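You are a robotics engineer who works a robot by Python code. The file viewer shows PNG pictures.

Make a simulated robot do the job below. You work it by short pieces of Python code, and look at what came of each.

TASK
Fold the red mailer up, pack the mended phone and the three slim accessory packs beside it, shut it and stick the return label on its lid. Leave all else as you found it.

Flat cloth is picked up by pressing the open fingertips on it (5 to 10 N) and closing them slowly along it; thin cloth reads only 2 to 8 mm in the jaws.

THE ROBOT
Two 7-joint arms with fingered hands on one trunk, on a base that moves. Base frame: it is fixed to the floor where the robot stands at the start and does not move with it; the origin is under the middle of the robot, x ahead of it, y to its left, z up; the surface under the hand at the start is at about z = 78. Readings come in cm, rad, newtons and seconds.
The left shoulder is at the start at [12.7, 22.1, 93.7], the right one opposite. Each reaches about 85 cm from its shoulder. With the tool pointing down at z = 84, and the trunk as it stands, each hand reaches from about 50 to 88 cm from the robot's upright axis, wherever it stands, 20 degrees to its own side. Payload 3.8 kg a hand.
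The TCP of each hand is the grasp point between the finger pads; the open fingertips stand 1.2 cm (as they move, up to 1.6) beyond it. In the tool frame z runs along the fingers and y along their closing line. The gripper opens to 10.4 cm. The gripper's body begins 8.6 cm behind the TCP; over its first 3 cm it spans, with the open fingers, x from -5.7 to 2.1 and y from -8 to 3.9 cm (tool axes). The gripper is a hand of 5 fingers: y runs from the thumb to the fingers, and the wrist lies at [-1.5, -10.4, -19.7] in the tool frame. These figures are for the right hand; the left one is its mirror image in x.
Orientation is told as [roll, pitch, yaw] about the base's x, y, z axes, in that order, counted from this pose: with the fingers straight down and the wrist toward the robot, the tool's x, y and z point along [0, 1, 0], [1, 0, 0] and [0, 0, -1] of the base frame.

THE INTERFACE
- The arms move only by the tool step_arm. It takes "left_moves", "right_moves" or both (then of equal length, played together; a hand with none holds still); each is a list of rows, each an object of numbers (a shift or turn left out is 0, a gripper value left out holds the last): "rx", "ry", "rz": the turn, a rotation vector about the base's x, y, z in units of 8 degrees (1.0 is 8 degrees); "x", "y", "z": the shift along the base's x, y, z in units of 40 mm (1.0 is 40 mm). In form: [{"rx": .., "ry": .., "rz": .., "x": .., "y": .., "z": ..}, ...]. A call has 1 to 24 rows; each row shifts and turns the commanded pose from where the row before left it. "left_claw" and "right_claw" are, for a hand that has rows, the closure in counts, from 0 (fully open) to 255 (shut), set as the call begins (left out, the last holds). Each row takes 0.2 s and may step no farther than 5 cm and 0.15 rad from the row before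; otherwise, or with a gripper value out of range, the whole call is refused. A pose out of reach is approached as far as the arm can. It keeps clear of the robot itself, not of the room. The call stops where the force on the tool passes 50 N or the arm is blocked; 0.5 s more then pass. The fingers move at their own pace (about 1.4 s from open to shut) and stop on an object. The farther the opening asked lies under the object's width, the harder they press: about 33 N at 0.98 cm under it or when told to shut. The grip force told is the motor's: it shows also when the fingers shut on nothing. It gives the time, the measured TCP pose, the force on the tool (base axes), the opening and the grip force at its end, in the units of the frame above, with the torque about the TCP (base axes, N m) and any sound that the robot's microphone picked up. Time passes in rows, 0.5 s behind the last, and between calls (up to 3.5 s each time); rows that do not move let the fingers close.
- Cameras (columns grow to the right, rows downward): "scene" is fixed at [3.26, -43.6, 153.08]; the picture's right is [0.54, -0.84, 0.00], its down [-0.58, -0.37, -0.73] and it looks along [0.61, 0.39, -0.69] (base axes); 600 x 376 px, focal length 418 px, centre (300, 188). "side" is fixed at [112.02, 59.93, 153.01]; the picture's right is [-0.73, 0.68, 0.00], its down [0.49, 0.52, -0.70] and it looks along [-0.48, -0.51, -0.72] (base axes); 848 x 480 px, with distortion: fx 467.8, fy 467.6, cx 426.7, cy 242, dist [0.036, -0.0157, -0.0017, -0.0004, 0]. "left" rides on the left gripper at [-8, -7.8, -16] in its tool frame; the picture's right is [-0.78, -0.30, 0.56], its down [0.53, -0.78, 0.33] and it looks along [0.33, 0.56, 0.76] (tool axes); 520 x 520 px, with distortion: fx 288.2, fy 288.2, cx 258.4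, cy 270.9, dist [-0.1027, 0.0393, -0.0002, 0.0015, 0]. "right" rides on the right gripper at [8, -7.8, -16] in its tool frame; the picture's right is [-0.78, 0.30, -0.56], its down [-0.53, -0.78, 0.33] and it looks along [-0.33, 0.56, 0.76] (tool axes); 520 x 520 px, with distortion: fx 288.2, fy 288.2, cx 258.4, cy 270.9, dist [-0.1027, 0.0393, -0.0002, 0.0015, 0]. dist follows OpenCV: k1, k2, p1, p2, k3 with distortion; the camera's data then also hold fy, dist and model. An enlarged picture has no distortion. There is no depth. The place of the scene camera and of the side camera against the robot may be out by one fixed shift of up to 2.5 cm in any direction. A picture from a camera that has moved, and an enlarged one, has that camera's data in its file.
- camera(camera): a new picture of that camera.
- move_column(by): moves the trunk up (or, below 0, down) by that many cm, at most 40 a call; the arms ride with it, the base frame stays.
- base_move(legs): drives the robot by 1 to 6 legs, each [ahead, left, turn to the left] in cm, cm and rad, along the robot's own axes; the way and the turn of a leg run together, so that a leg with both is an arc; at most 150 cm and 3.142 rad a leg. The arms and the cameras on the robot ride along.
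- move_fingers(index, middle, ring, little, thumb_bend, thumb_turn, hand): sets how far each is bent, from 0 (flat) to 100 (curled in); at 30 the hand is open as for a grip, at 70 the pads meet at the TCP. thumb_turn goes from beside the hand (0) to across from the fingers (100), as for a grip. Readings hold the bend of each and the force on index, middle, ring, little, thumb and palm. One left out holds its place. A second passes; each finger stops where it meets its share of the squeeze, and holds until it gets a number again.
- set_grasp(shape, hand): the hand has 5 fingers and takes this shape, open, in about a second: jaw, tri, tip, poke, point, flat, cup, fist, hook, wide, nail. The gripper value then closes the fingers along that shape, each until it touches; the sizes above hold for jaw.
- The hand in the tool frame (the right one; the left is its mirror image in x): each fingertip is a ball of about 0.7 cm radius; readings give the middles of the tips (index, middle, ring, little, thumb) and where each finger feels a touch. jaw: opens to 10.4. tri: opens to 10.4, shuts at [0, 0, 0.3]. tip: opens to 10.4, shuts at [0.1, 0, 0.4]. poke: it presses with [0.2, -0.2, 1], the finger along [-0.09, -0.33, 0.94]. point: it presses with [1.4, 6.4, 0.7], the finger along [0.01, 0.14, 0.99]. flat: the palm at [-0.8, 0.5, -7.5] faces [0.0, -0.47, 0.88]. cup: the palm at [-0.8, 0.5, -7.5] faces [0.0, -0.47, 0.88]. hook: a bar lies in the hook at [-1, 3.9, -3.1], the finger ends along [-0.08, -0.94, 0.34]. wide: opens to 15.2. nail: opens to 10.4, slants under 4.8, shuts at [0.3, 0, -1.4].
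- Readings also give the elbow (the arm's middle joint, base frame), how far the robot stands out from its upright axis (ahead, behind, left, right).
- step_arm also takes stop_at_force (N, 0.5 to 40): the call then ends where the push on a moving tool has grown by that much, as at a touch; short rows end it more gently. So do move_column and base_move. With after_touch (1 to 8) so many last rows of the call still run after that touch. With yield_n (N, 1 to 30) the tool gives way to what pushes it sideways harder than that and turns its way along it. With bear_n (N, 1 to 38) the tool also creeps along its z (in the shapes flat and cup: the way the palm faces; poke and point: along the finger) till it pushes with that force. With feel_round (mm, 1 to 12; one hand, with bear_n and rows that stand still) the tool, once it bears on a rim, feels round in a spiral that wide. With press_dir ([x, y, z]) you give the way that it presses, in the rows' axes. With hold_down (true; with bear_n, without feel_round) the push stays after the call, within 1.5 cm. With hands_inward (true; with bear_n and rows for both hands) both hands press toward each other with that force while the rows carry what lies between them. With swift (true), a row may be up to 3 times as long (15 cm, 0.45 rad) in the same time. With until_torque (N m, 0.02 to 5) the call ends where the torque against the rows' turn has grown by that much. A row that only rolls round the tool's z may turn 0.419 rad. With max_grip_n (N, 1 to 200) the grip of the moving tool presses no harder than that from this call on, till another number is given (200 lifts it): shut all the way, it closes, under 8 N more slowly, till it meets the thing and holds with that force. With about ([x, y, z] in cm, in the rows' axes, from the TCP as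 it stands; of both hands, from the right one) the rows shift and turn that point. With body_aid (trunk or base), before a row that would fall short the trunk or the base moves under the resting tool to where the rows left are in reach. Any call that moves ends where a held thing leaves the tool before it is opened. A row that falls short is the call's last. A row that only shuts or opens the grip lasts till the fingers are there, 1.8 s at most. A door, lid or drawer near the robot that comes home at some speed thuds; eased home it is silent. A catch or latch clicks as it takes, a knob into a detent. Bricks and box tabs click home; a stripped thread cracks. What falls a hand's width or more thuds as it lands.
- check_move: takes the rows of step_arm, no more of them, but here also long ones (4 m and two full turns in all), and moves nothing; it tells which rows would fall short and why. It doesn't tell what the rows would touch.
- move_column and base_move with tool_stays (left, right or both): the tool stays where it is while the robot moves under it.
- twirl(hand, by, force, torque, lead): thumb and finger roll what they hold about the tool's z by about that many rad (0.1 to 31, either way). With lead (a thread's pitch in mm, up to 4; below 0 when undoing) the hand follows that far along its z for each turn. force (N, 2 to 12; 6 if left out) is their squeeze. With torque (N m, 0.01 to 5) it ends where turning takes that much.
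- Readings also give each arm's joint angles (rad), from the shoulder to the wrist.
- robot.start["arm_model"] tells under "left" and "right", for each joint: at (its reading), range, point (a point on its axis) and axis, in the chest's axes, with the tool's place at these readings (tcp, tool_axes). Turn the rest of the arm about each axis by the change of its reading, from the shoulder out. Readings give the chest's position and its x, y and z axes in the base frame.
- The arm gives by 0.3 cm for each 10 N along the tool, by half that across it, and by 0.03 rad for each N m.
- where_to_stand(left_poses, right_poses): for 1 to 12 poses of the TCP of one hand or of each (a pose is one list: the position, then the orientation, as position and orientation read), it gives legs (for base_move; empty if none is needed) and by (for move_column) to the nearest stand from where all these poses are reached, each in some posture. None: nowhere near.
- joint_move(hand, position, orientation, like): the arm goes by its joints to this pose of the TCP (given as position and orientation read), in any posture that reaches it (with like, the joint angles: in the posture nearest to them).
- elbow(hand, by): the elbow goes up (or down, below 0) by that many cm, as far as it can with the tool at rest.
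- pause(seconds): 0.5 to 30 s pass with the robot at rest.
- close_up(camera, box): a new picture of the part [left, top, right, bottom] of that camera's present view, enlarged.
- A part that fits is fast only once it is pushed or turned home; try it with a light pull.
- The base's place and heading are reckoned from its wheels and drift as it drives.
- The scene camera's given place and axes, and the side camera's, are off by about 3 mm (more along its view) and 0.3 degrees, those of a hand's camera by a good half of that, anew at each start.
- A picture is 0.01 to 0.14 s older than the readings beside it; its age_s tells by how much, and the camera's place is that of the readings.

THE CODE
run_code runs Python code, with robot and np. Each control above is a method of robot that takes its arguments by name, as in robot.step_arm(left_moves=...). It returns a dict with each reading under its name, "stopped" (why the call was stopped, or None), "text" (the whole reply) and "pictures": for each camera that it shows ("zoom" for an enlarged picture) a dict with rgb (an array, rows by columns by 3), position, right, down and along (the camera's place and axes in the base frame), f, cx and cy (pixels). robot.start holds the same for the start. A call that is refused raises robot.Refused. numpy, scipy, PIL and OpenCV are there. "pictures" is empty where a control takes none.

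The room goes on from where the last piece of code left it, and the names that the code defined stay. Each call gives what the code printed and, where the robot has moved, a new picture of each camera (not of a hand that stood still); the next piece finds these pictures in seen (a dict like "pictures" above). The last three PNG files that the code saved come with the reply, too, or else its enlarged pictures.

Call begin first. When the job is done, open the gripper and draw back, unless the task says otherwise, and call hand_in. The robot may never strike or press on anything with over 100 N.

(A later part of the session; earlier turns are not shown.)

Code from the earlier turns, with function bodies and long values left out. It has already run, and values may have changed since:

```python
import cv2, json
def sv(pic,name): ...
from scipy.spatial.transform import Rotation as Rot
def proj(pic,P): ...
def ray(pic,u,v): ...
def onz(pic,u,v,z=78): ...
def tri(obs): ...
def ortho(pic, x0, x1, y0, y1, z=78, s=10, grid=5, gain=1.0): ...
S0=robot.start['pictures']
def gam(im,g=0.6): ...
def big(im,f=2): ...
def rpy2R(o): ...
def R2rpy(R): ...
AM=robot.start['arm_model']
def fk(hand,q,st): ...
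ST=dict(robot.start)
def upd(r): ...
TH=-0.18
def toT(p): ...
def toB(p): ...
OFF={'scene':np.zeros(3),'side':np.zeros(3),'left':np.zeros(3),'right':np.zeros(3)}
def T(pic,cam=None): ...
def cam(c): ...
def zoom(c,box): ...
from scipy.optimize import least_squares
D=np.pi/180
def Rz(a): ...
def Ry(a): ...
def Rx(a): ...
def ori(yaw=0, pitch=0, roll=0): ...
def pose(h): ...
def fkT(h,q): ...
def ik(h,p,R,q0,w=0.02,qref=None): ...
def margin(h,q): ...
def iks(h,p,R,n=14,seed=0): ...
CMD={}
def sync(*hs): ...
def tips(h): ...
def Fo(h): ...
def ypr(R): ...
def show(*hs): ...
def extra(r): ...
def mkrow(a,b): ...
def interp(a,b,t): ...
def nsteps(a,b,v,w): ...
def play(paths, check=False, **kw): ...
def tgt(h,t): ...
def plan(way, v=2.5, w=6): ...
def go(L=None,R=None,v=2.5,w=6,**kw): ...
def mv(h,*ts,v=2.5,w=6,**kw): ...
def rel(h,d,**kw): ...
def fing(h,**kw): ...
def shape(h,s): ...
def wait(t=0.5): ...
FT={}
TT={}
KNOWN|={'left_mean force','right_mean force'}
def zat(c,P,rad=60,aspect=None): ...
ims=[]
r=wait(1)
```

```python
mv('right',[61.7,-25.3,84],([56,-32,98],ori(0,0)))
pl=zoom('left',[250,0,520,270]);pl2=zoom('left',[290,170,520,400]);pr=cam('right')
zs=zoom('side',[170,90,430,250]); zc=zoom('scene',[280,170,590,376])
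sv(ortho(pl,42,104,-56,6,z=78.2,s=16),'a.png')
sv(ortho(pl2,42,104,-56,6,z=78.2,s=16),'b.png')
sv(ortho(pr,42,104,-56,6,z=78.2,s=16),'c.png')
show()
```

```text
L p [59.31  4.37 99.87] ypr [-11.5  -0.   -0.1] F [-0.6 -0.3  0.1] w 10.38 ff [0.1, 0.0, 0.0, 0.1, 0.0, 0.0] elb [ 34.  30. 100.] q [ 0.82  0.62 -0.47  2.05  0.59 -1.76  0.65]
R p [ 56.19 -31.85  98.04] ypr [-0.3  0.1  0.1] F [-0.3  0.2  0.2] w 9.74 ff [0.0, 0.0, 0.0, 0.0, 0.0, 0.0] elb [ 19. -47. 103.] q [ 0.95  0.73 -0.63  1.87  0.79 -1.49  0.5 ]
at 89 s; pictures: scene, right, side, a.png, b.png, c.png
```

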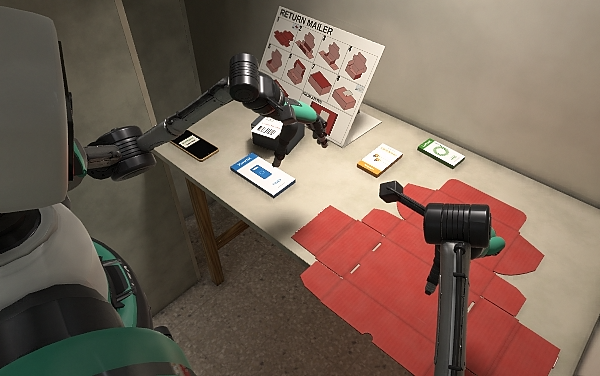

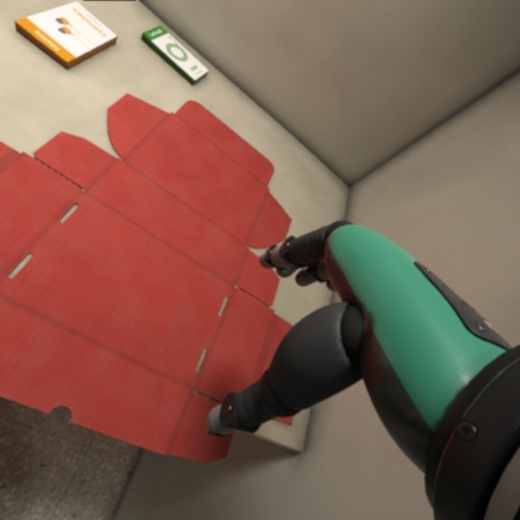

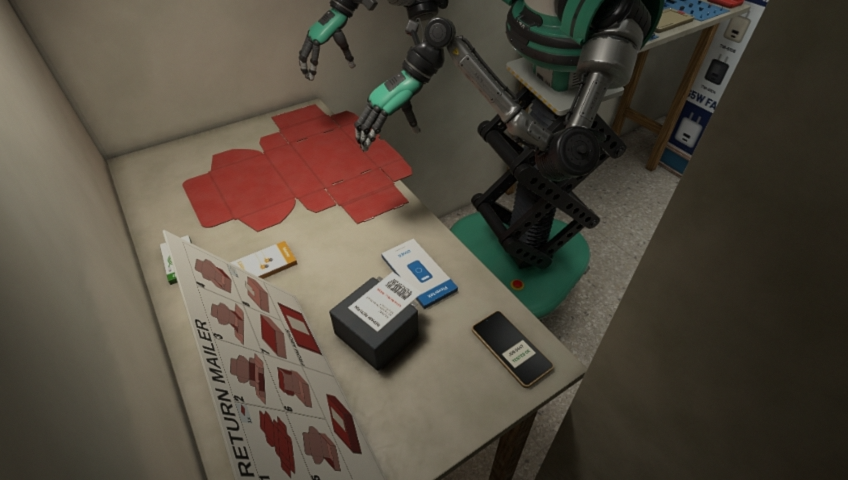

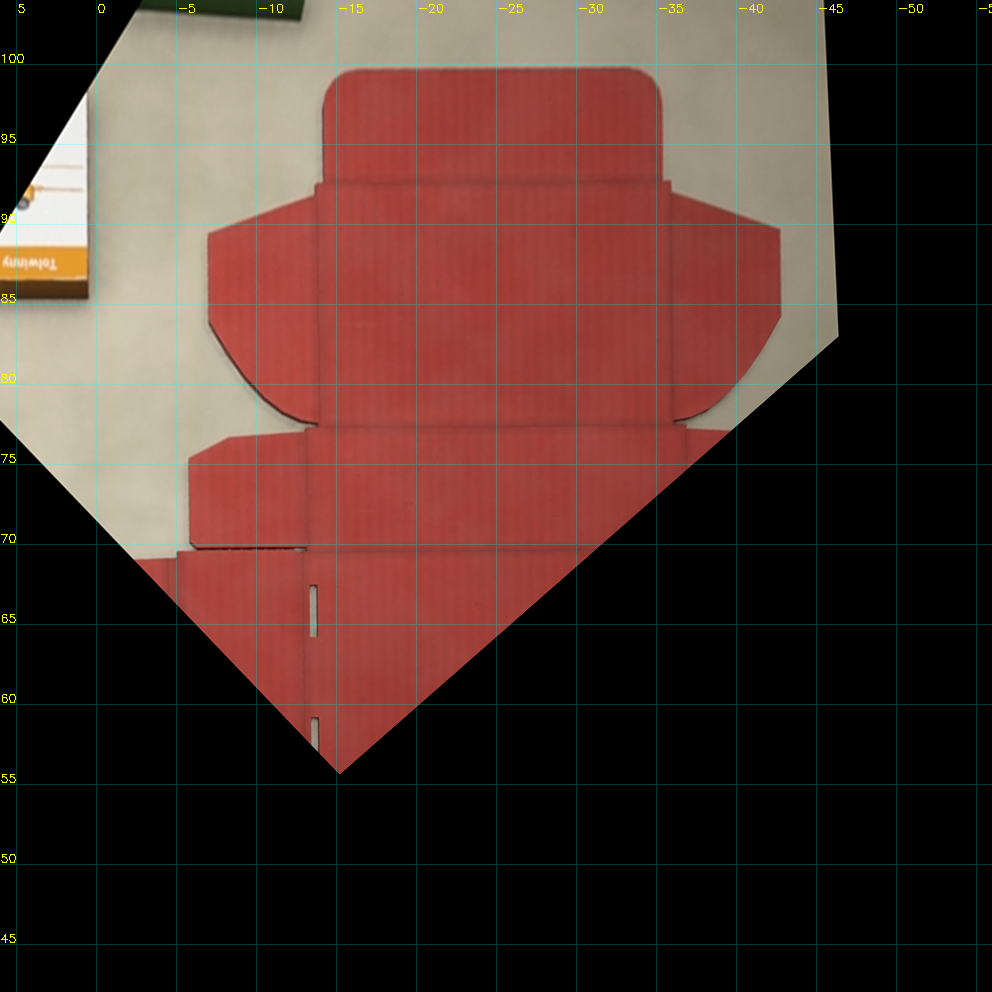

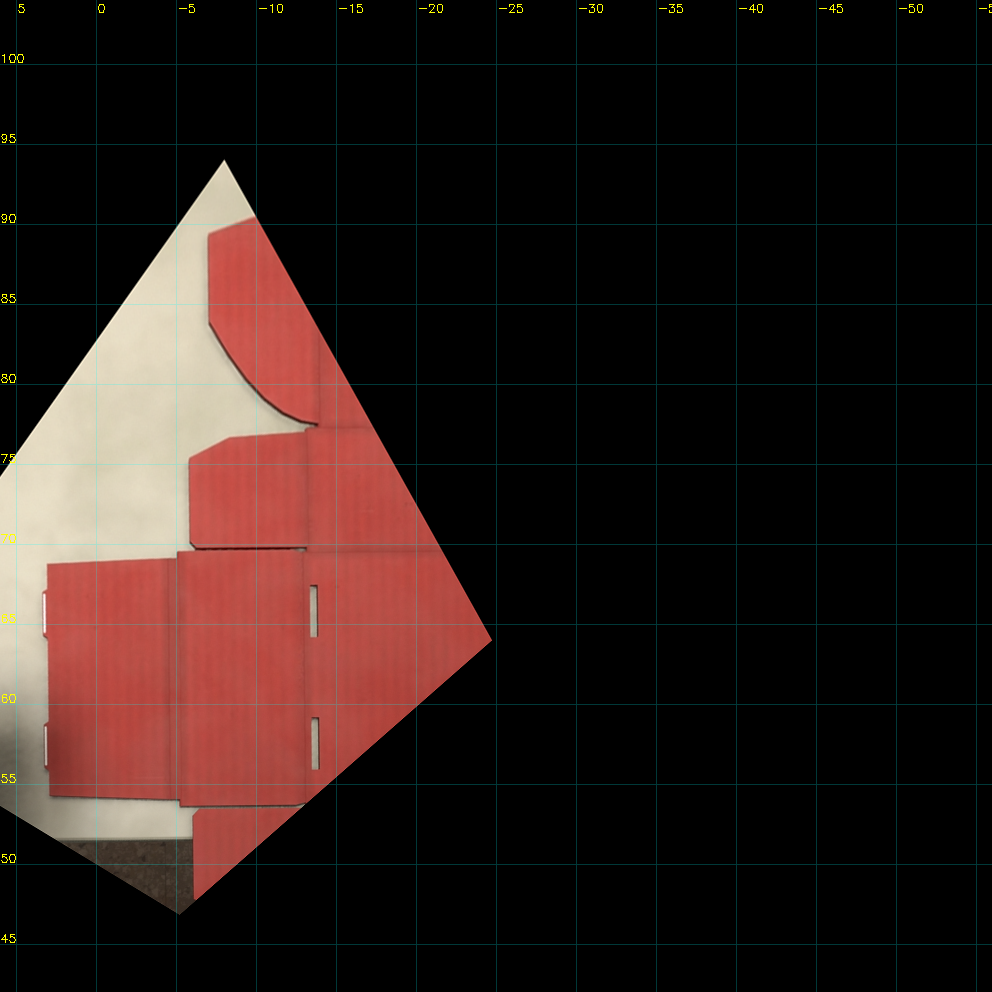

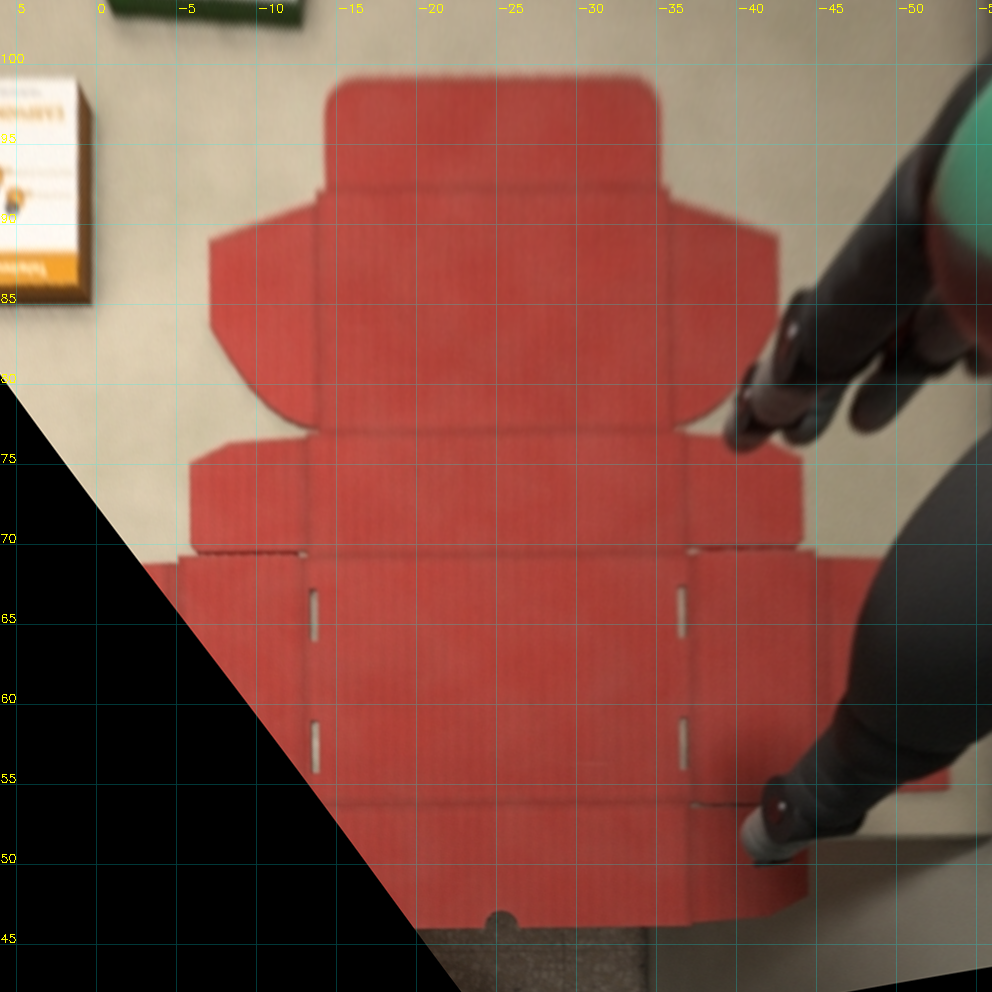

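```python
BOX=dict(c=np.array([61.65,-25.1,78.1]),yaw=0.45)
# panel: parent, hinge point, hinge axis (fold up = positive), outline (flat coordinates)
PAN={'base':(None,None,None,[(-7.8,-12.1),(-7.8,12.1),(7.8,12.1),(7.8,-12.1)]),
 'F':('base',(-7.8,0),(0,1),[(-7.8,-11.85),(-15.55,-11.85),(-15.55,11.85),(-7.8,11.85)]),
 'B':('base',(7.8,0),(0,-1),[(7.8,-11.75),(15.5,-11.75),(15.5,11.75),(7.8,11.75)]),
 'lid':('B',(15.5,0),(0,-1),[(15.5,-11.05),(30.75,-11.05),(30.75,11.05),(15.5,11.05)]),
 'tuck':('lid',(30.75,0),(0,-1),[(30.75,-10.5),(36.2,-10.5),(37.3,-10),(37.8,-8.8),(37.8,8.8),(37.3,10),(36.2,10.5),(30.75,10.5)])}
for n,s in(('L',1),('R',-1)):
    m=lambda L:[(a,b*s) for a,b in L]
    PAN['eF'+n]=('F',(0,11.8*s),(s,0),m([(-8.1,11.8),(-8.1,19.15),(-13.8,19.15),(-15.0,16.7),(-15.3,11.8)]))
    PAN['eB'+n]=('B',(0,11.75*s),(s,0),m([(8.1,11.75),(8.1,19.15),(13.8,19.15),(15.0,16.7),(15.3,11.75)]))
    PAN['d'+n]=('lid',(0,11.05*s),(s,0),m([(15.8,11.05),(16.3,13),(18.2,15.2),(22.2,17.8),(27.7,17.8),(30.1,11.05)]))
    PAN['S'+n]=('base',(0,12.1*s),(s,0),m([(-7.95,12.1),(-7.95,19.8),(7.95,19.8),(7.95,12.1)]))
    PAN['T'+n]=('S'+n,(0,19.8*s),(s,0),m([(-7.55,19.8),(-7.55,20.55),(7.55,20.55),(7.55,19.8)]))
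    PAN['I'+n]=('T'+n,(0,20.55*s),(s,0),m([(-7.55,20.55),(-7.25,28.05),(7.25,28.05),(7.55,20.55)]))
ANG={k:0. for k in PAN}
def ptf(n,A=None,B=None):
    A=A or ANG;B=B or BOX
    par,hp,ax,_=PAN[n]
    if par is None: return Rz(B['yaw'])@B.get('tilt',np.eye(3)),np.array(B['c'],float)
    R,t=ptf(par,A,B);Q=Rot.from_rotvec(np.array([*ax,0.])*A[n]*D).as_matrix();h=np.array([*hp,0.])
    return R@Q,R@(h-Q@h)+t
def ppt(n,a,b,d=0,A=None,B=None):
    R,t=ptf(n,A,B);return R@np.array([a,b,d],float)+t
def overlay(pic,A=None,B=None,g=0.75,col=(0,255,0),only=None):
    im=np.ascontiguousarray(gam(pic['rgb'],g))
    for n in (only or PAN):
        P=np.array([ppt(n,a,b,0,A,B) for a,b in PAN[n][3]]);Q=np.roll(P,-1,0)
        for p,q in zip(P,Q):
            uv=proj(pic,np.linspace(p,q,6))
            if np.isfinite(uv).all() and abs(uv).max()<5000: cv2.polylines(im,[np.round(uv*8).astype(np.int32)],False,col,1,cv2.LINE_AA,3)
    return im
def o2p(c,r,z): return np.array([104-r/16,6-c/16,z])
def calib(c,pairs):
    pos=toT(S0[c]['position'])
    def f(o):
        e=[]
        for (cc,rr),(a,b) in pairs:
            d=o2p(cc,rr,78.3)-pos;P=ppt('base',a,b,0.1);s=pos+o
            e+=list((s+d*(P[2]-s[2])/d[2]-P)[:2])
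        return np.array(e)
    s=least_squares(f,np.zeros(3));print(c,s.x,s.fun.round(2));return s.x
OFF['side']=calib('side',[((29,539),(7.25,28.05)),((30,764),(-7.25,28.05)),((912,532),(7.25,-28.05)),((915,758),(-7.25,-28.05)),((188,217),(27.7,17.8)),((749,213),(27.7,-17.8)),((293,167),(30.85,11.05)),((642,164),(30.85,-11.05)),((474,877),(-14.55,0))])
OFF['scene']=calib('scene',[((62,559),(7.25,28.05)),((64,785),(-7.25,28.05)),((943,547),(7.25,-28.05)),((778,227),(27.7,-17.8)),((324,186),(30.85,11.05)),((672,181),(30.85,-11.05)),((505,893),(-14.55,0))])
zs=zoom('side',[170,90,430,250]); zc=zoom('scene',[280,170,590,376])
sv(overlay(zs),'a.png');sv(overlay(zc),'b.png');sv(overlay(cam('left')),'c.png')
```

```text
side [-1.12  0.23  1.25] [-0.02  0.06  0.16  0.11 -0.01 -0.03  0.11 -0.11 -0.06  0.03 -0.08 -0.07 -0.08  0.07 -0.06 -0.03  0.05 -0.04]
scene [-1.71 -0.01  1.38] [-0.18 -0.02 -0.09 -0.03  0.14 -0.07  0.17  0.04 -0.14  0.1   0.    0.02  0.11 -0.03]
at 92 s; pictures: a.png, b.png, c.png
```

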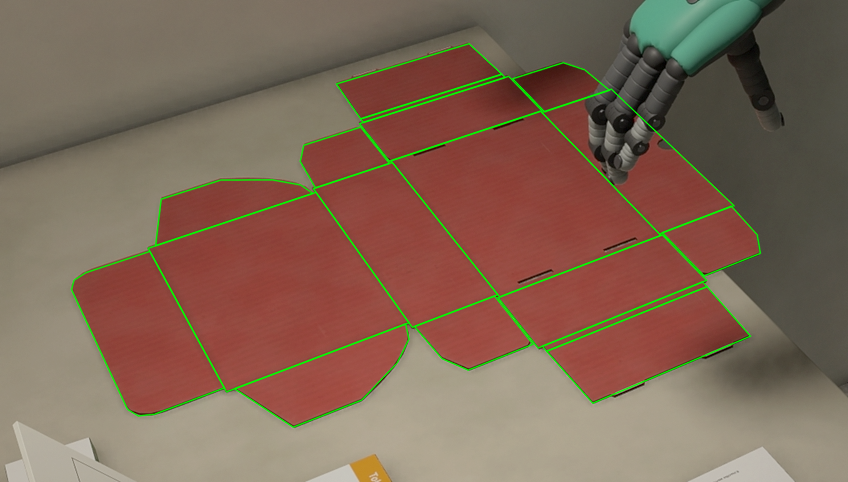

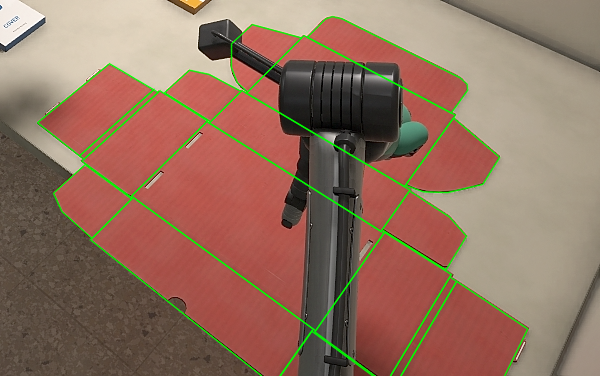

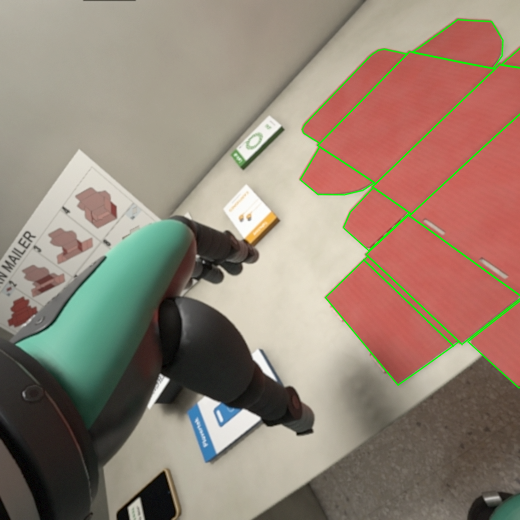

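```python
def at(h,tool_pt,P,R): return (np.array(P,float)-R@np.array(tool_pt,float),R)
def reach(h,p,R,q0=None):
    q,e=ik(h,np.array(p,float),R,ST[h+'_joint angles'] if q0 is None else q0,w=0.05);_,_,pts,_=fkT(h,q)
    print(h,'err',round(e,2),'q',q,'marg',margin(h,q).min().round(2),'elb',pts[3],'wr',pts[5]);return q
def mf(h,t=0.6):
    r=wait(t);return toT(r[h+'_mean force'])
def press(h,N=5,maxd=3,d=(0,0,-1)):
    d=np.array(d,float)
    r=mv(h,CMD[h][0]+d*maxd,v=0.25,stop_at_force=2)
    if not r['stopped']: print('no touch');return
    for i in range(6):
        f=-mf(h,0.5)@d
        if abs(f-N)<1.2: break
        rel(h,d*np.clip((N-f)*0.035,-.25,.25))
    print('press',h,round(f,1),pose(h)[0])
KNOWN|={'left_touches','right_touches'}
MID=np.array([-1.09,10.67,-2.0])
reach('left',[65,-21,79.4],ori(-60,0))
reach('right',*at('right',MID,[43,-29,76],ori(0,20)))
shape('right','flat')
mv('right',at('right',MID,[44,-29,92],ori(0,20)));show('right')
mv('left',([65,-21,90],ori(-60,0)),[65,-21,81]);show('left')
press('left',6);show('left')
mv('right',at('right',MID,[43,-29,76],ori(0,20)));show('right');print(tips('right'))
```

```text
left err 0.0 q [ 1.01 -0.02 -0.77  0.87  0.76 -0.98 -0.33] marg 0.38 elb [ 36.46  10.59 100.72] wr [ 61.08 -11.21  99.12]
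right err 0.0 q [ 0.04  1.17 -1.07  2.16 -0.78 -0.8   1.74] marg 0.35 elb [ -0.16 -50.85 103.51] wr [ 17.1  -29.41  85.44]
  >> the right forearm leant on something, up to 29 N | stops so far: 1 | stopped in row 6 (right hand): the arm was blocked; the commanded pose is now the measured one
R p [ 46.38 -30.26  92.93] ypr [-0.6  9.2 -0.1] F [ 0.2  0.6 -0.4] w 0.0 ff [0.1, 0.1, 0.0, 0.1, 0.0, 0.0] elb [  8. -51. 103.] q [ 0.47  1.04 -0.51  2.34  0.6  -1.24  0.76]
  >> stops so far: 1
L p [ 65.19 -20.91  81.05] ypr [-60.2   0.1  -0.2] F [-0.4  0.2 -0.5] w 10.38 ff [0.0, 0.0, 0.0, 0.0, 0.1, 0.0] elb [ 37.  11. 101.] q [ 1.03  0.01 -0.8   0.91  0.79 -1.01 -0.3 ]
  >> left_touch: [-, [0.67, 6.13, 1.12], -, -, -] | stops so far: 1 | stopped in row 9 (left hand): the force on the tool changed by as much as was asked; the commanded pose now lies on the row's line, as far along as the tool got
  >> left_touch: [-, [0.93, 6.21, 1.26], -, -, -] | stops so far: 1
  >> left_touch: [-, [0.94, 6.19, 0.99], -, -, -] | stops so far: 1
  >> left_touch: [-, [0.89, 6.18, 1.05], -, -, -] | stops so far: 1
  >> left_touch: [-, [0.87, 6.16, 1.18], -, -, -] | stops so far: 1
  >> left_touch: [-, [0.95, 6.22, 1.17], -, -, -] | stops so far: 1
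  >> left_touch: [-, [0.83, 6.05, 1.2], -, -, -] | stops so far: 1
  >> left_touch: [-, [0.93, 6.09, 1.02], -, -, -] | stops so far: 1
press left 5.1 [ 64.98 -21.1   79.33]
L p [ 64.98 -21.1   79.33] ypr [-60.2   0.9   0. ] F [-0.3  1.9  5.4] w 10.35 ff [0.1, 4.9, 0.1, 0.1, 0.0, 0.1] elb [ 37.  11. 101.] q [ 1.01  0.   -0.79  0.88  0.79 -0.96 -0.33]
  >> left_touch: [-, [0.78, 6.21, 1.11], -, -, -] | the right forearm leant on something, up to 17 N | stops so far: 2 | stopped in row 2 (right hand): the arm was blocked; the commanded pose is now the measured one
R p [ 46.19 -30.04  92.53] ypr [-0.5  9.3 -0.1] F [ 1.2 -0.3 -0.7] w 0.0 ff [0.0, 0.1, 0.1, 0.0, 0.0, 0.0] elb [  7. -51. 103.] q [ 0.45  1.05 -0.51  2.35  0.58 -1.22  0.77]
[[ 55.12 -28.98  96.14]
 [ 56.26 -31.15  96.09]
 [ 55.33 -33.48  96.49]
 [ 53.07 -35.55  97.36]
 [ 51.05 -26.09  98.06]]
at 106 s; pictures: scene, right, left, side
```

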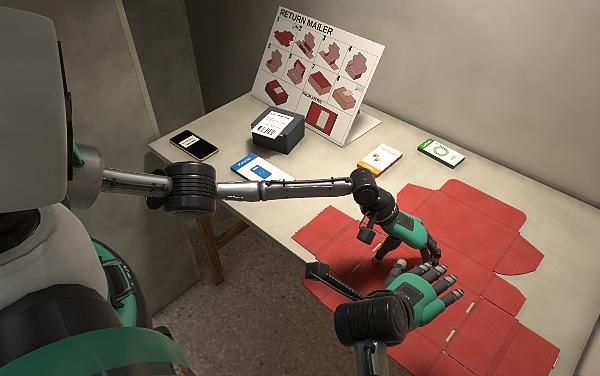

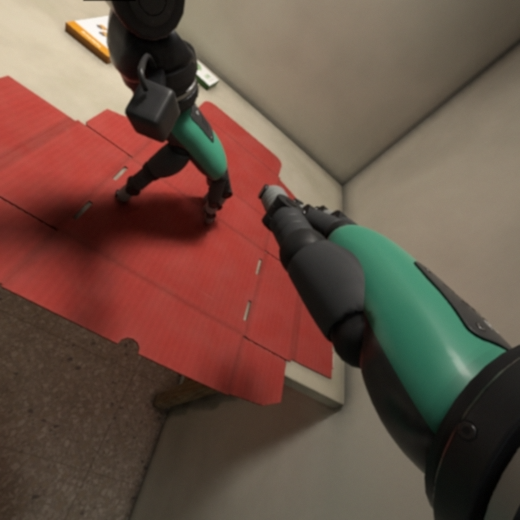

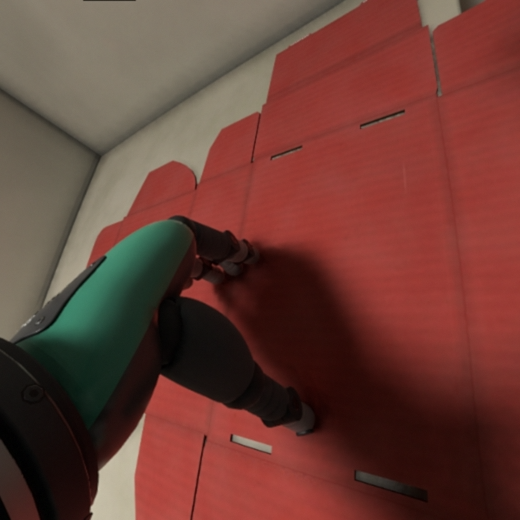

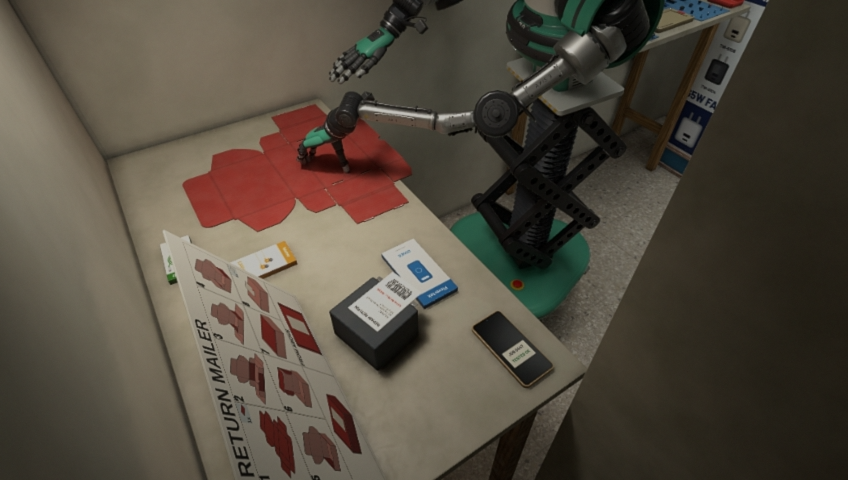

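```python
KNOWN|={'left_touch','right_touch','stops so far'}
def simpath(h,P,q=None):
    q=np.array(ST[h+'_joint angles'] if q is None else q,float);lo,hi=np.array(AM[h]['range']).T;out=[]
    for p,R in P:
        for it in range(4):
            a,b,pts,ax=fkT(h,q)
            e=np.r_[p-a,30*Rot.from_matrix(R@b.T).as_rotvec()]
            if np.linalg.norm(e)<0.03:break
            J=np.vstack([np.cross(ax,a-pts).T,30*ax.T])
            dq=J.T@np.linalg.solve(J@J.T+0.3*np.eye(6),e)
            lim=((q+dq<lo)|(q+dq>hi))
            if lim.any():
                J[:,lim]=0;dq=J.T@np.linalg.solve(J@J.T+0.3*np.eye(6),e)
            q=np.clip(q+dq,lo,hi)
        a,b,pts,ax=fkT(h,q)
        out.append((q.copy(),pts[3],pts[5],np.linalg.norm(np.r_[p-a,30*Rot.from_matrix(R@b.T).as_rotvec()])))
    return out
def simrep(h,P,q=None):
    o=simpath(h,P,q);E=np.array([x[1] for x in o]);W=np.array([x[2] for x in o]);Q=np.array([x[0] for x in o])
    mg=np.array([margin(h,q) for q in Q]).min(0)
    print('sim',h,'err',round(max(x[3] for x in o),2),'elb v',E[:,1].min().round(1),E[:,1].max().round(1),'z',E[:,2].min().round(1),'end',E[-1].round(0),'wr zmin',W[:,2].min().round(1),'marg',mg,'q',Q[-1]);return Q[-1]
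class Halt(Exception): pass
VMIN,VMAX=-47.5,49.5
def play(paths,soft=False,nosim=False,**kw):
    if not nosim:
      for h,P in paths.items():
        o=simpath(h,P);E=np.array([x[1] for x in o]);W=np.array([x[2] for x in o]);e0=toT(ST[h+'_elbow'])
        if E[:,1].min()<min(VMIN,e0[1]-.3) or E[:,1].max()>max(VMAX,e0[1]+.3) or W[:,1].min()<-50 or W[:,1].max()>52 or max(x[3] for x in o)>0.8:
            simrep(h,P);raise Halt('path check '+h)
    n=len(next(iter(paths.values())));r=None
    for i in range(0,n,24):
        a={}
        for h,P in paths.items():
            seq=[CMD[h]]+list(P[i:i+24]); a[h+'_moves']=[mkrow(x,y) for x,y in zip(seq[:-1],seq[1:])]
        r=upd(robot.step_arm(**a,**kw))
        asked=r['stopped'] and ('as much as was asked' in r['stopped'])
        if not (asked and 'sound' not in r['text']): extra(r)
        if r['stopped']:
            sync(*paths.keys())
            if (asked and not kw.get('_')) and 'stop_at_force' in kw and soft: return r
            show(*paths.keys());raise Halt(r['stopped'])
        for h,P in paths.items(): CMD[h]=P[min(i+24,n)-1]
        if 'short' in r['text'] or 'leant' in r['text']:
            sync(*paths.keys());show(*paths.keys());raise Halt('short/leant')
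    if 'bear_n' in kw or 'yield_n' in kw: sync(*paths.keys())
    return r
def press(h,N=5,maxd=3,d=(0,0,-1)):
    d=np.array(d,float)
    r=mv(h,CMD[h][0]+d*maxd,v=0.25,stop_at_force=2,soft=True)
    if not r['stopped']: raise Halt('no touch')
    p0=pose(h)[0]
    for i in range(6):
        f=-mf(h,0.5)@d
        if abs(f-N)<1.2: break
        rel(h,d*np.clip((N-f)*0.05,-.3,.3))
    print('press',h,round(f,1),'first touch',p0,'now',pose(h)[0])
def elb(h,by):
    r=upd(robot.elbow(hand=h,by=by));extra(r);print('elbow',h,toT(ST[h+'_elbow']),np.array(ST[h+'_joint angles']))
elb('right',-10);sync('right')
P=plan([{'right':at('right',MID,[44,-24,92],ori(0,20))},{'right':at('right',MID,[43,-24,76],ori(0,20))}])['right']
simrep('right',P)
P=plan([{'right':at('right',MID,[44,-28,92],ori(-15,15))},{'right':at('right',MID,[43,-28,76],ori(-15,15))}])['right']
simrep('right',P)
```

```text
>> the right forearm leant on something, up to 5 N
elbow right [  6.67 -41.67  92.92] [ 0.21  0.58 -0.18  2.35  0.43 -1.45  0.36]
sim right err 4.59 elb v -41.3 -32.3 z 92.4 end [-13. -32.  95.] wr zmin 85.4 marg [0.51 0.79 2.25 0.01 2.41 0.62 2.37] q [-0.62  0.39 -0.29  2.18 -0.46 -0.44  0.63]
sim right err 4.71 elb v -41.2 -36.0 z 91.0 end [-10. -37.  94.] wr zmin 87.7 marg [0.69 0.87 2.04 0.01 2.21 0.57 1.9 ] q [-0.46  0.56 -0.5   2.22 -0.65 -0.88  1.1 ]
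at 108 s; pictures: scene, side
```

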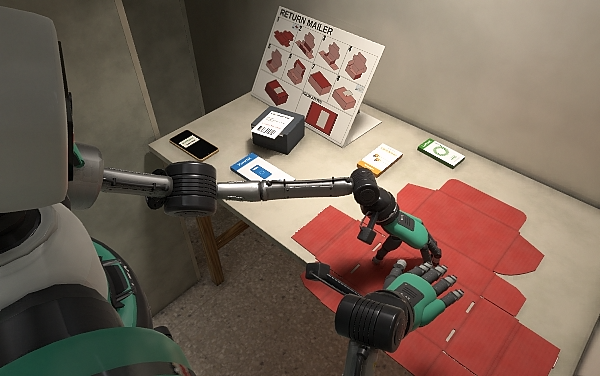

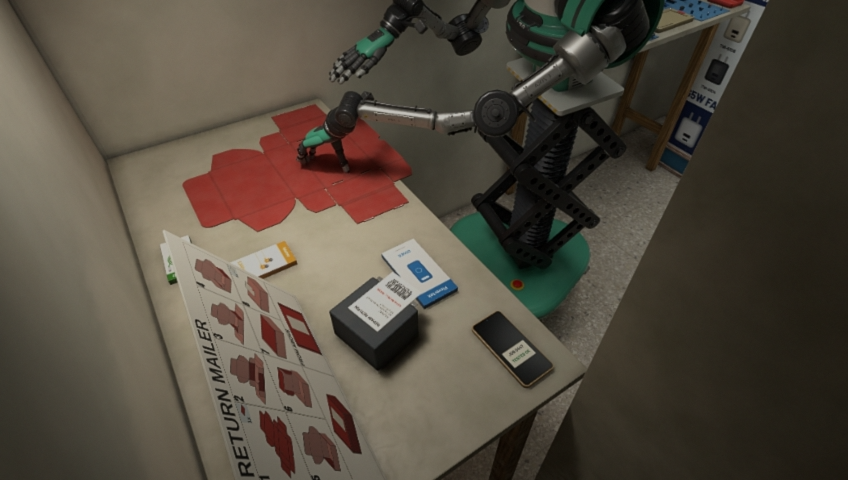

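```python
Rf=ori(0,15)
P=plan([{'right':at('right',MID,[47,-28,84],Rf)},{'right':at('right',MID,[44,-28,81],Rf)},{'right':at('right',MID,[44,-28,75.6],Rf)}],v=1.5)
simrep('right',P['right'])
play(P);show('right');print(tips('right'))
sv(overlay(zat('side',[52,-25,80],50)),'a.png')
```

```text
sim right err 0.0 elb v -41.6 -35.2 z 92.5 end [-12. -35.  95.] wr zmin 87.3 marg [0.54 0.88 2.36 0.07 2.47 0.6  2.55] q [-0.58  0.48 -0.2   2.21 -0.14 -0.55  0.46]
R p [ 34.28 -27.    70.84] ypr [-0.1 15.   0.3] F [-0.2  0.2  0.7] w 0.0 ff [0.0, 0.1, 0.0, 0.0, 0.1, 0.0] elb [-12. -35.  95.] q [-0.58  0.47 -0.2   2.2  -0.12 -0.54  0.44]
[[ 42.79 -25.91  75.33]
 [ 43.95 -28.07  75.38]
 [ 43.   -30.4   75.67]
 [ 40.68 -32.49  76.3 ]
 [ 38.52 -23.06  76.85]]
at 112 s; pictures: scene, right, side, a.png
```

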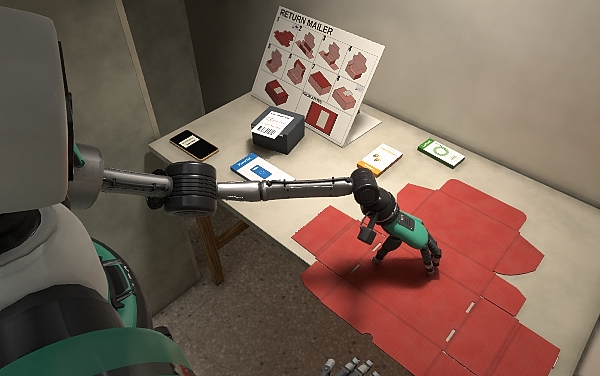

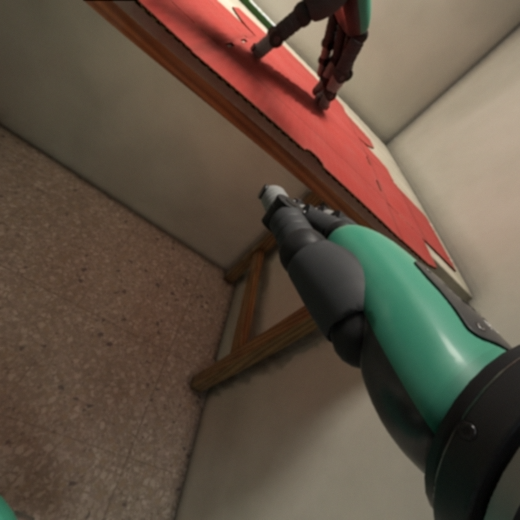

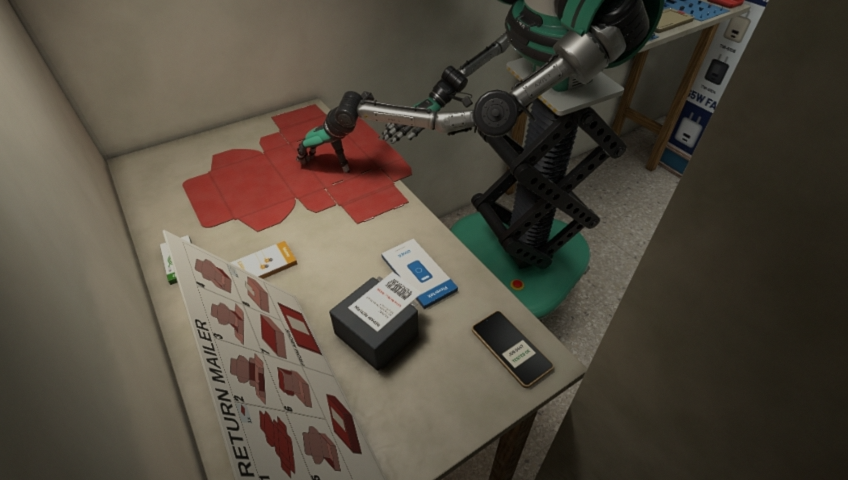

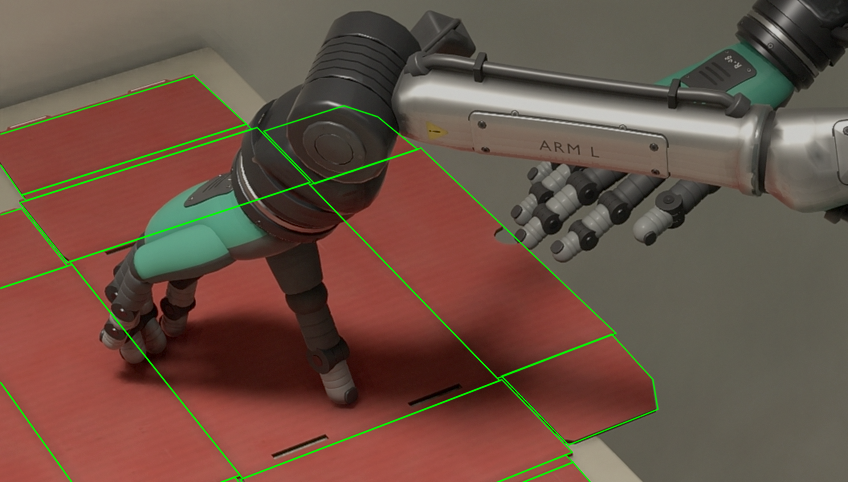

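```python
def A_(**k):
    a=dict(ANG);a.update(k);return a
def arcF(th,r=5.8,b=-2.9): return ppt('F',-7.8-r,b,-0.85,A_(F=th))
mv('right',at('right',MID,[48.2,-28,75.8],Rf),v=1)
f0=mf('right');print('f0',f0)
for a0,a1 in((0,20),(20,45),(45,70),(70,90)):
    mv('right',*[at('right',MID,arcF(t),Rf) for t in np.linspace(a0,a1,5)],v=1,stop_at_force=12)
    r=wait(0.8);print(a1,toT(r['right_mean force']),toT(r['left_mean force']),r['right_finger forces'],r['left_finger forces'])
sv(overlay(zat('side',[54,-25,82],50),A_(F=90)),'a.png')
```

```text
f0 [0.1  0.15 0.14]
20 [-0.88 -0.31 -2.28] [ 0.63 -0.63  5.1 ] [0.1, 2.6, 0.0, 0.1, 0.0, 0.1] [0.1, 0.1, 0.0, 0.2, 5.0, 0.0]
45 [-1.61 -1.11 -2.59] [ 2.1  -0.44  7.56] [0.1, 2.9, 0.4, 0.1, 0.0, 0.0] [0.0, 0.3, 0.1, 0.0, 7.7, 0.1]
70 [-3.87 -2.06 -3.12] [ 3.84 -0.65  9.06] [0.0, 5.1, 0.1, 0.1, 0.0, 0.0] [0.0, 2.0, 0.0, 0.0, 7.6, 0.0]
90 [-5.19 -3.16 -3.88] [ 5.34  0.88 10.42] [0.0, 6.2, 0.1, 0.0, 0.1, 0.0] [0.2, 2.0, 0.0, 0.0, 9.2, 0.1]
at 124 s; pictures: scene, right, left, side, a.png
```

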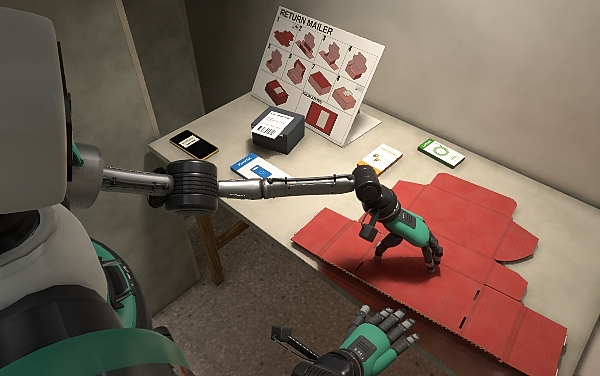

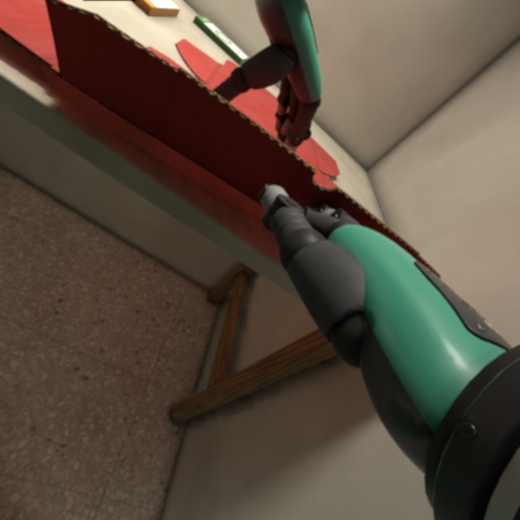

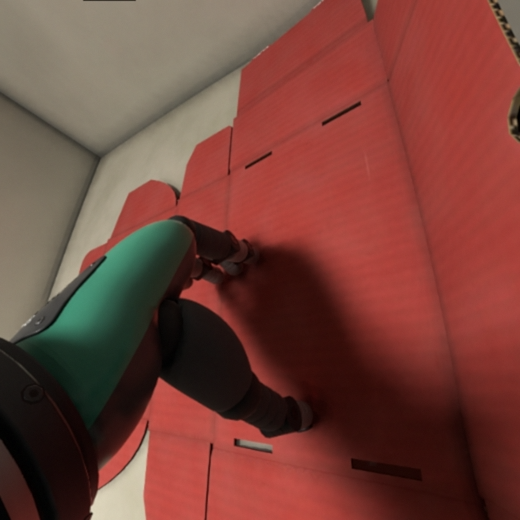

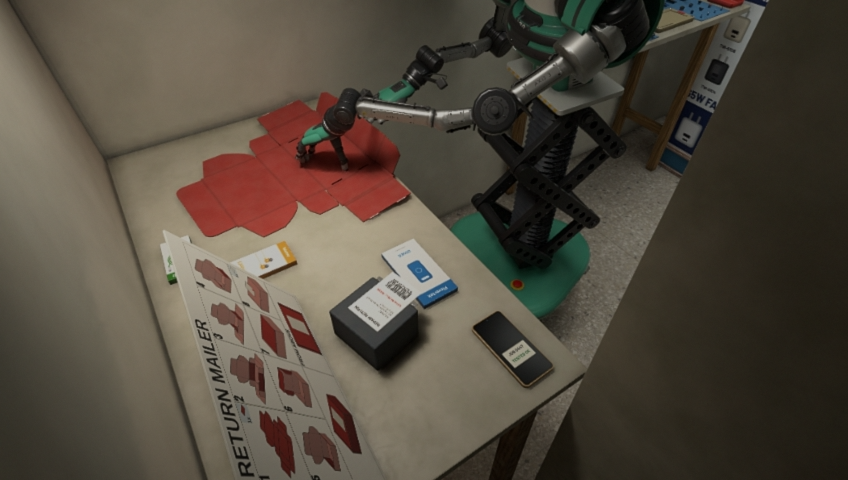

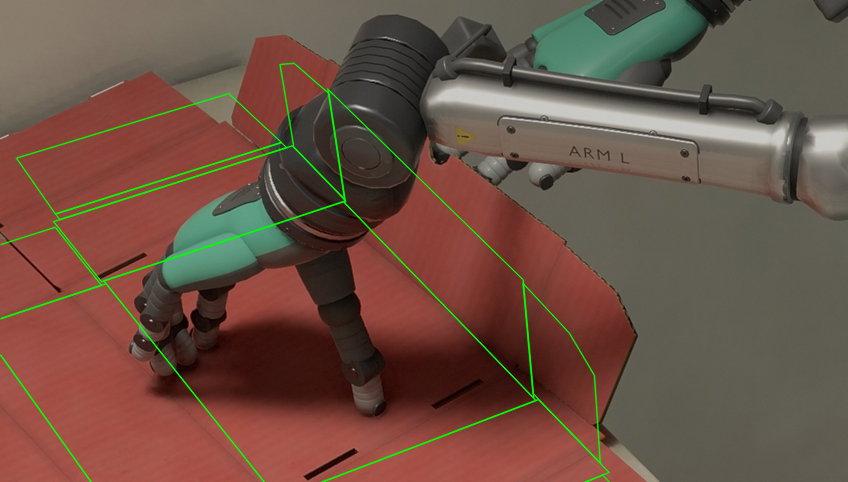

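```python
mv('right',at('right',MID,[48,-28,83.5],Rf),at('right',MID,[44,-28,82],Rf),v=1)
mv('left',[65,-21,84],([62,0,96],ori(-40,0)));show()
zs=zoom('side',[170,90,430,250]); zc=zoom('scene',[280,170,590,376])
sv(overlay(zs),'a.png');sv(overlay(zc),'b.png');sv(ortho(zs,42,104,-56,6,z=78.2,s=16,gain=1.5),'c.png')
```

```text
L p [62.15 -0.17 96.22] ypr [-40.2   0.9   0.2] F [ 0.2 -0.1  0.3] w 9.86 ff [0.1, 0.0, 0.0, 0.0, 0.1, 0.0] elb [ 35.  29. 100.] q [ 0.84  0.58 -0.51  1.83  0.81 -1.47  0.15]
R p [ 34.39 -26.96  77.27] ypr [-0.1 15.1 -0. ] F [-0.5  0.4  0.1] w 0.0 ff [0.1, 0.0, 0.0, 0.0, 0.0, 0.0] elb [-13. -37.  97.] q [-0.61  0.54 -0.15  2.41 -0.06 -0.71  0.45]
at 132 s; pictures: scene, right, left, side, a.png, b.png, c.png
```

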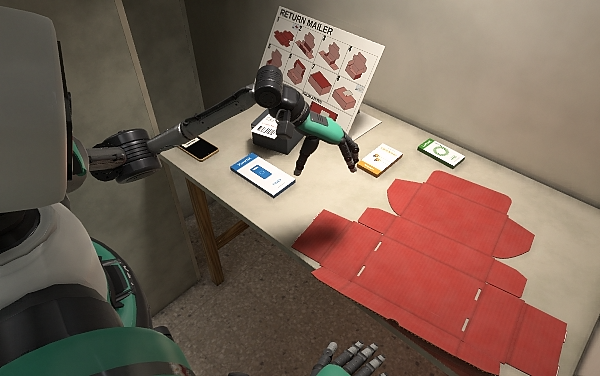

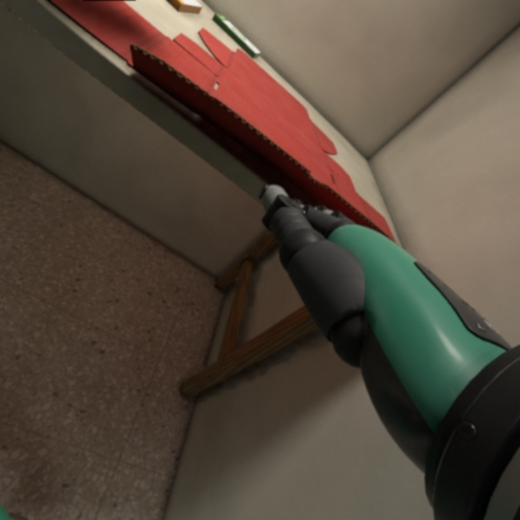

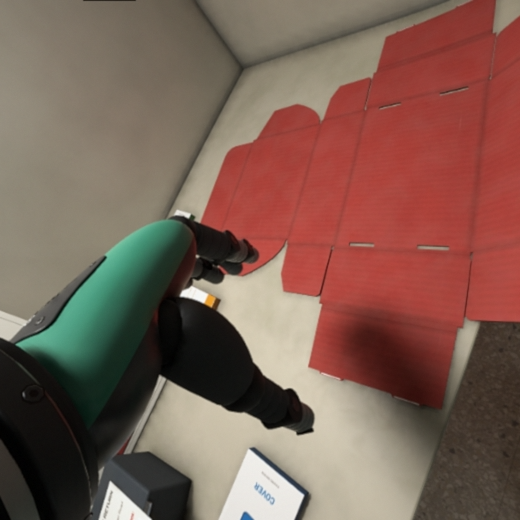

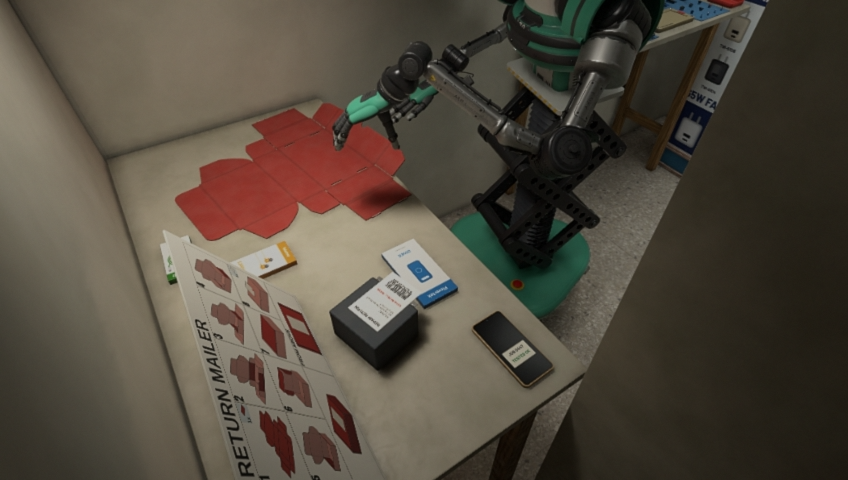

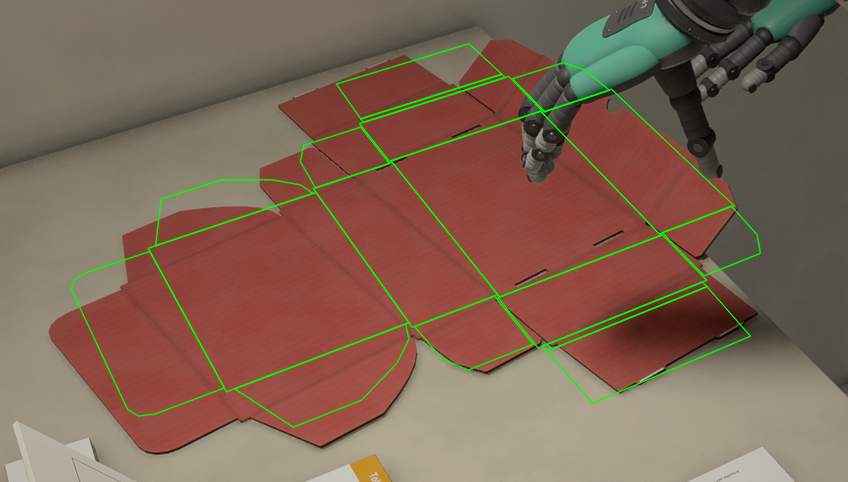

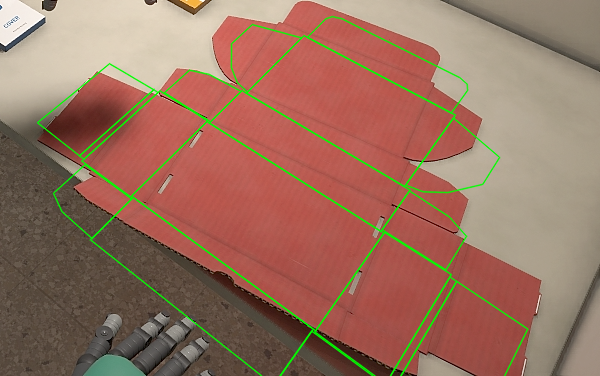

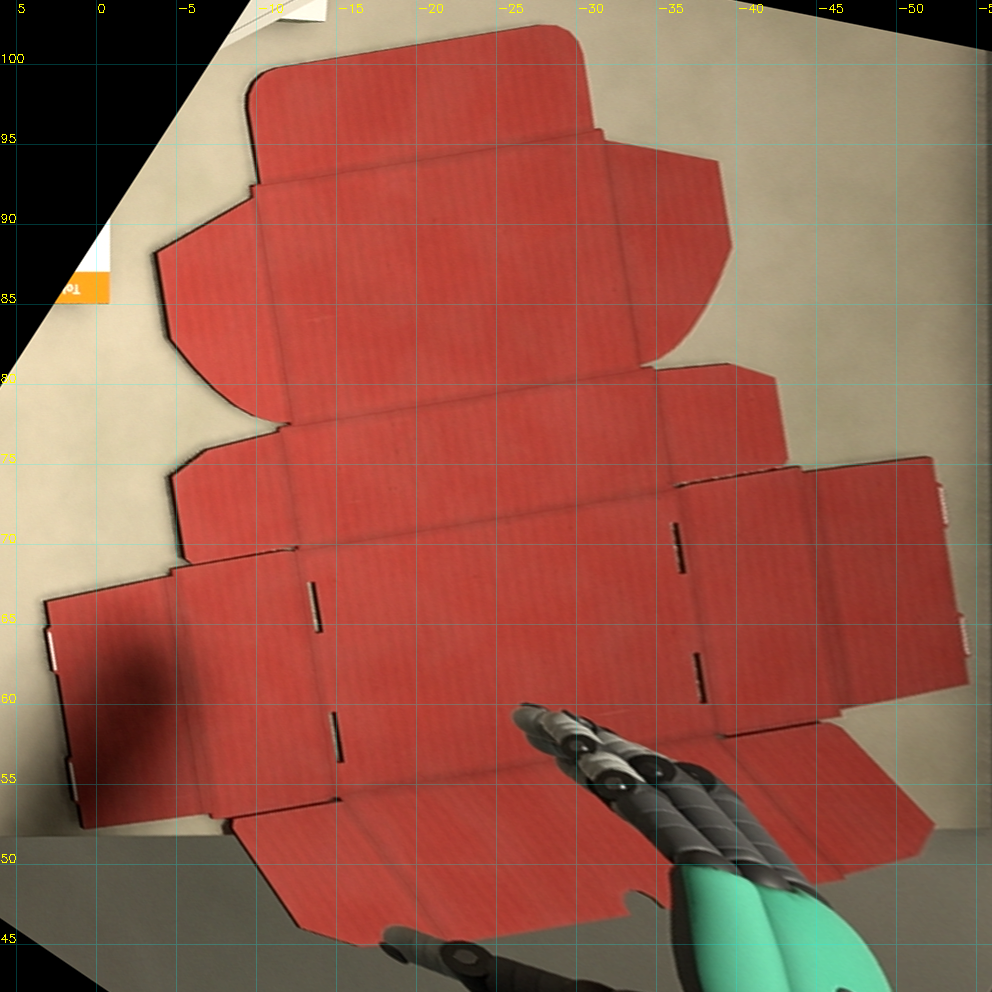

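```python
def fit(names,obs,apply=True):
    # names from: u,v,yaw, panel names ; obs: (pic,panel,a,b,col,row)
    def unpack(x):
        A=dict(ANG);B=dict(BOX);B['c']=BOX['c'].copy()
        for n,t in zip(names,x):
            if n=='u':B['c'][0]=t
            elif n=='v':B['c'][1]=t
            elif n=='z':B['c'][2]=t
            elif n=='yaw':B['yaw']=t
            else:A[n]=t
        return A,B
    x0=np.array([BOX['c']['uvz'.index(n)] if n in('u','v','z') else BOX['yaw'] if n=='yaw' else ANG[n] for n in names],float)
    def f(x):
        A,B=unpack(x);e=[]
        for pic,n,a,b,c,r in obs:
            P=ppt(n,a,b,0,A,B);o,d=ray(pic,c,r);w=P-o;e+=list(w-d*(w@d))
        return np.r_[e,1e-3*(x-x0)]
    s=least_squares(f,x0);A,B=unpack(s.x)
    print(dict(zip(names,s.x.round(2).tolist())),'res',np.linalg.norm(s.fun[:3*len(obs)].reshape(-1,3),axis=1).round(2))
    if apply: ANG.update(A);BOX.update(B)
def oo(pic,n,a,b,c,r,x1=104,y1=6,s=16,z=78.2):
    u,v=proj(pic,np.array([x1-r/s,y1-c/s,z]));return (pic,n,a,b,u,v)
ANG['F']=40
fit(['u','v','yaw','F'],[oo(zs,'IL',7.25,28.05,45,600),oo(zs,'IL',-7.25,28.05,82,828),oo(zs,'IR',7.25,-28.05,932,457),oo(zs,'IR',-7.25,-28.05,969,684),oo(zs,'eFL',-13.8,19.15,300,927),oo(zs,'eFR',-13.8,-19.15,935,824)])
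sv(overlay(zs),'a.png');sv(overlay(zc),'b.png');sv(big(overlay(cam('left')),1.6),'c.png')
```

```text
{'u': 63.87, 'v': -25.76, 'yaw': 9.25, 'F': 34.59} res [0.05 0.02 0.12 0.06 0.12 0.12]
at 132 s; pictures: a.png, b.png, c.png
```

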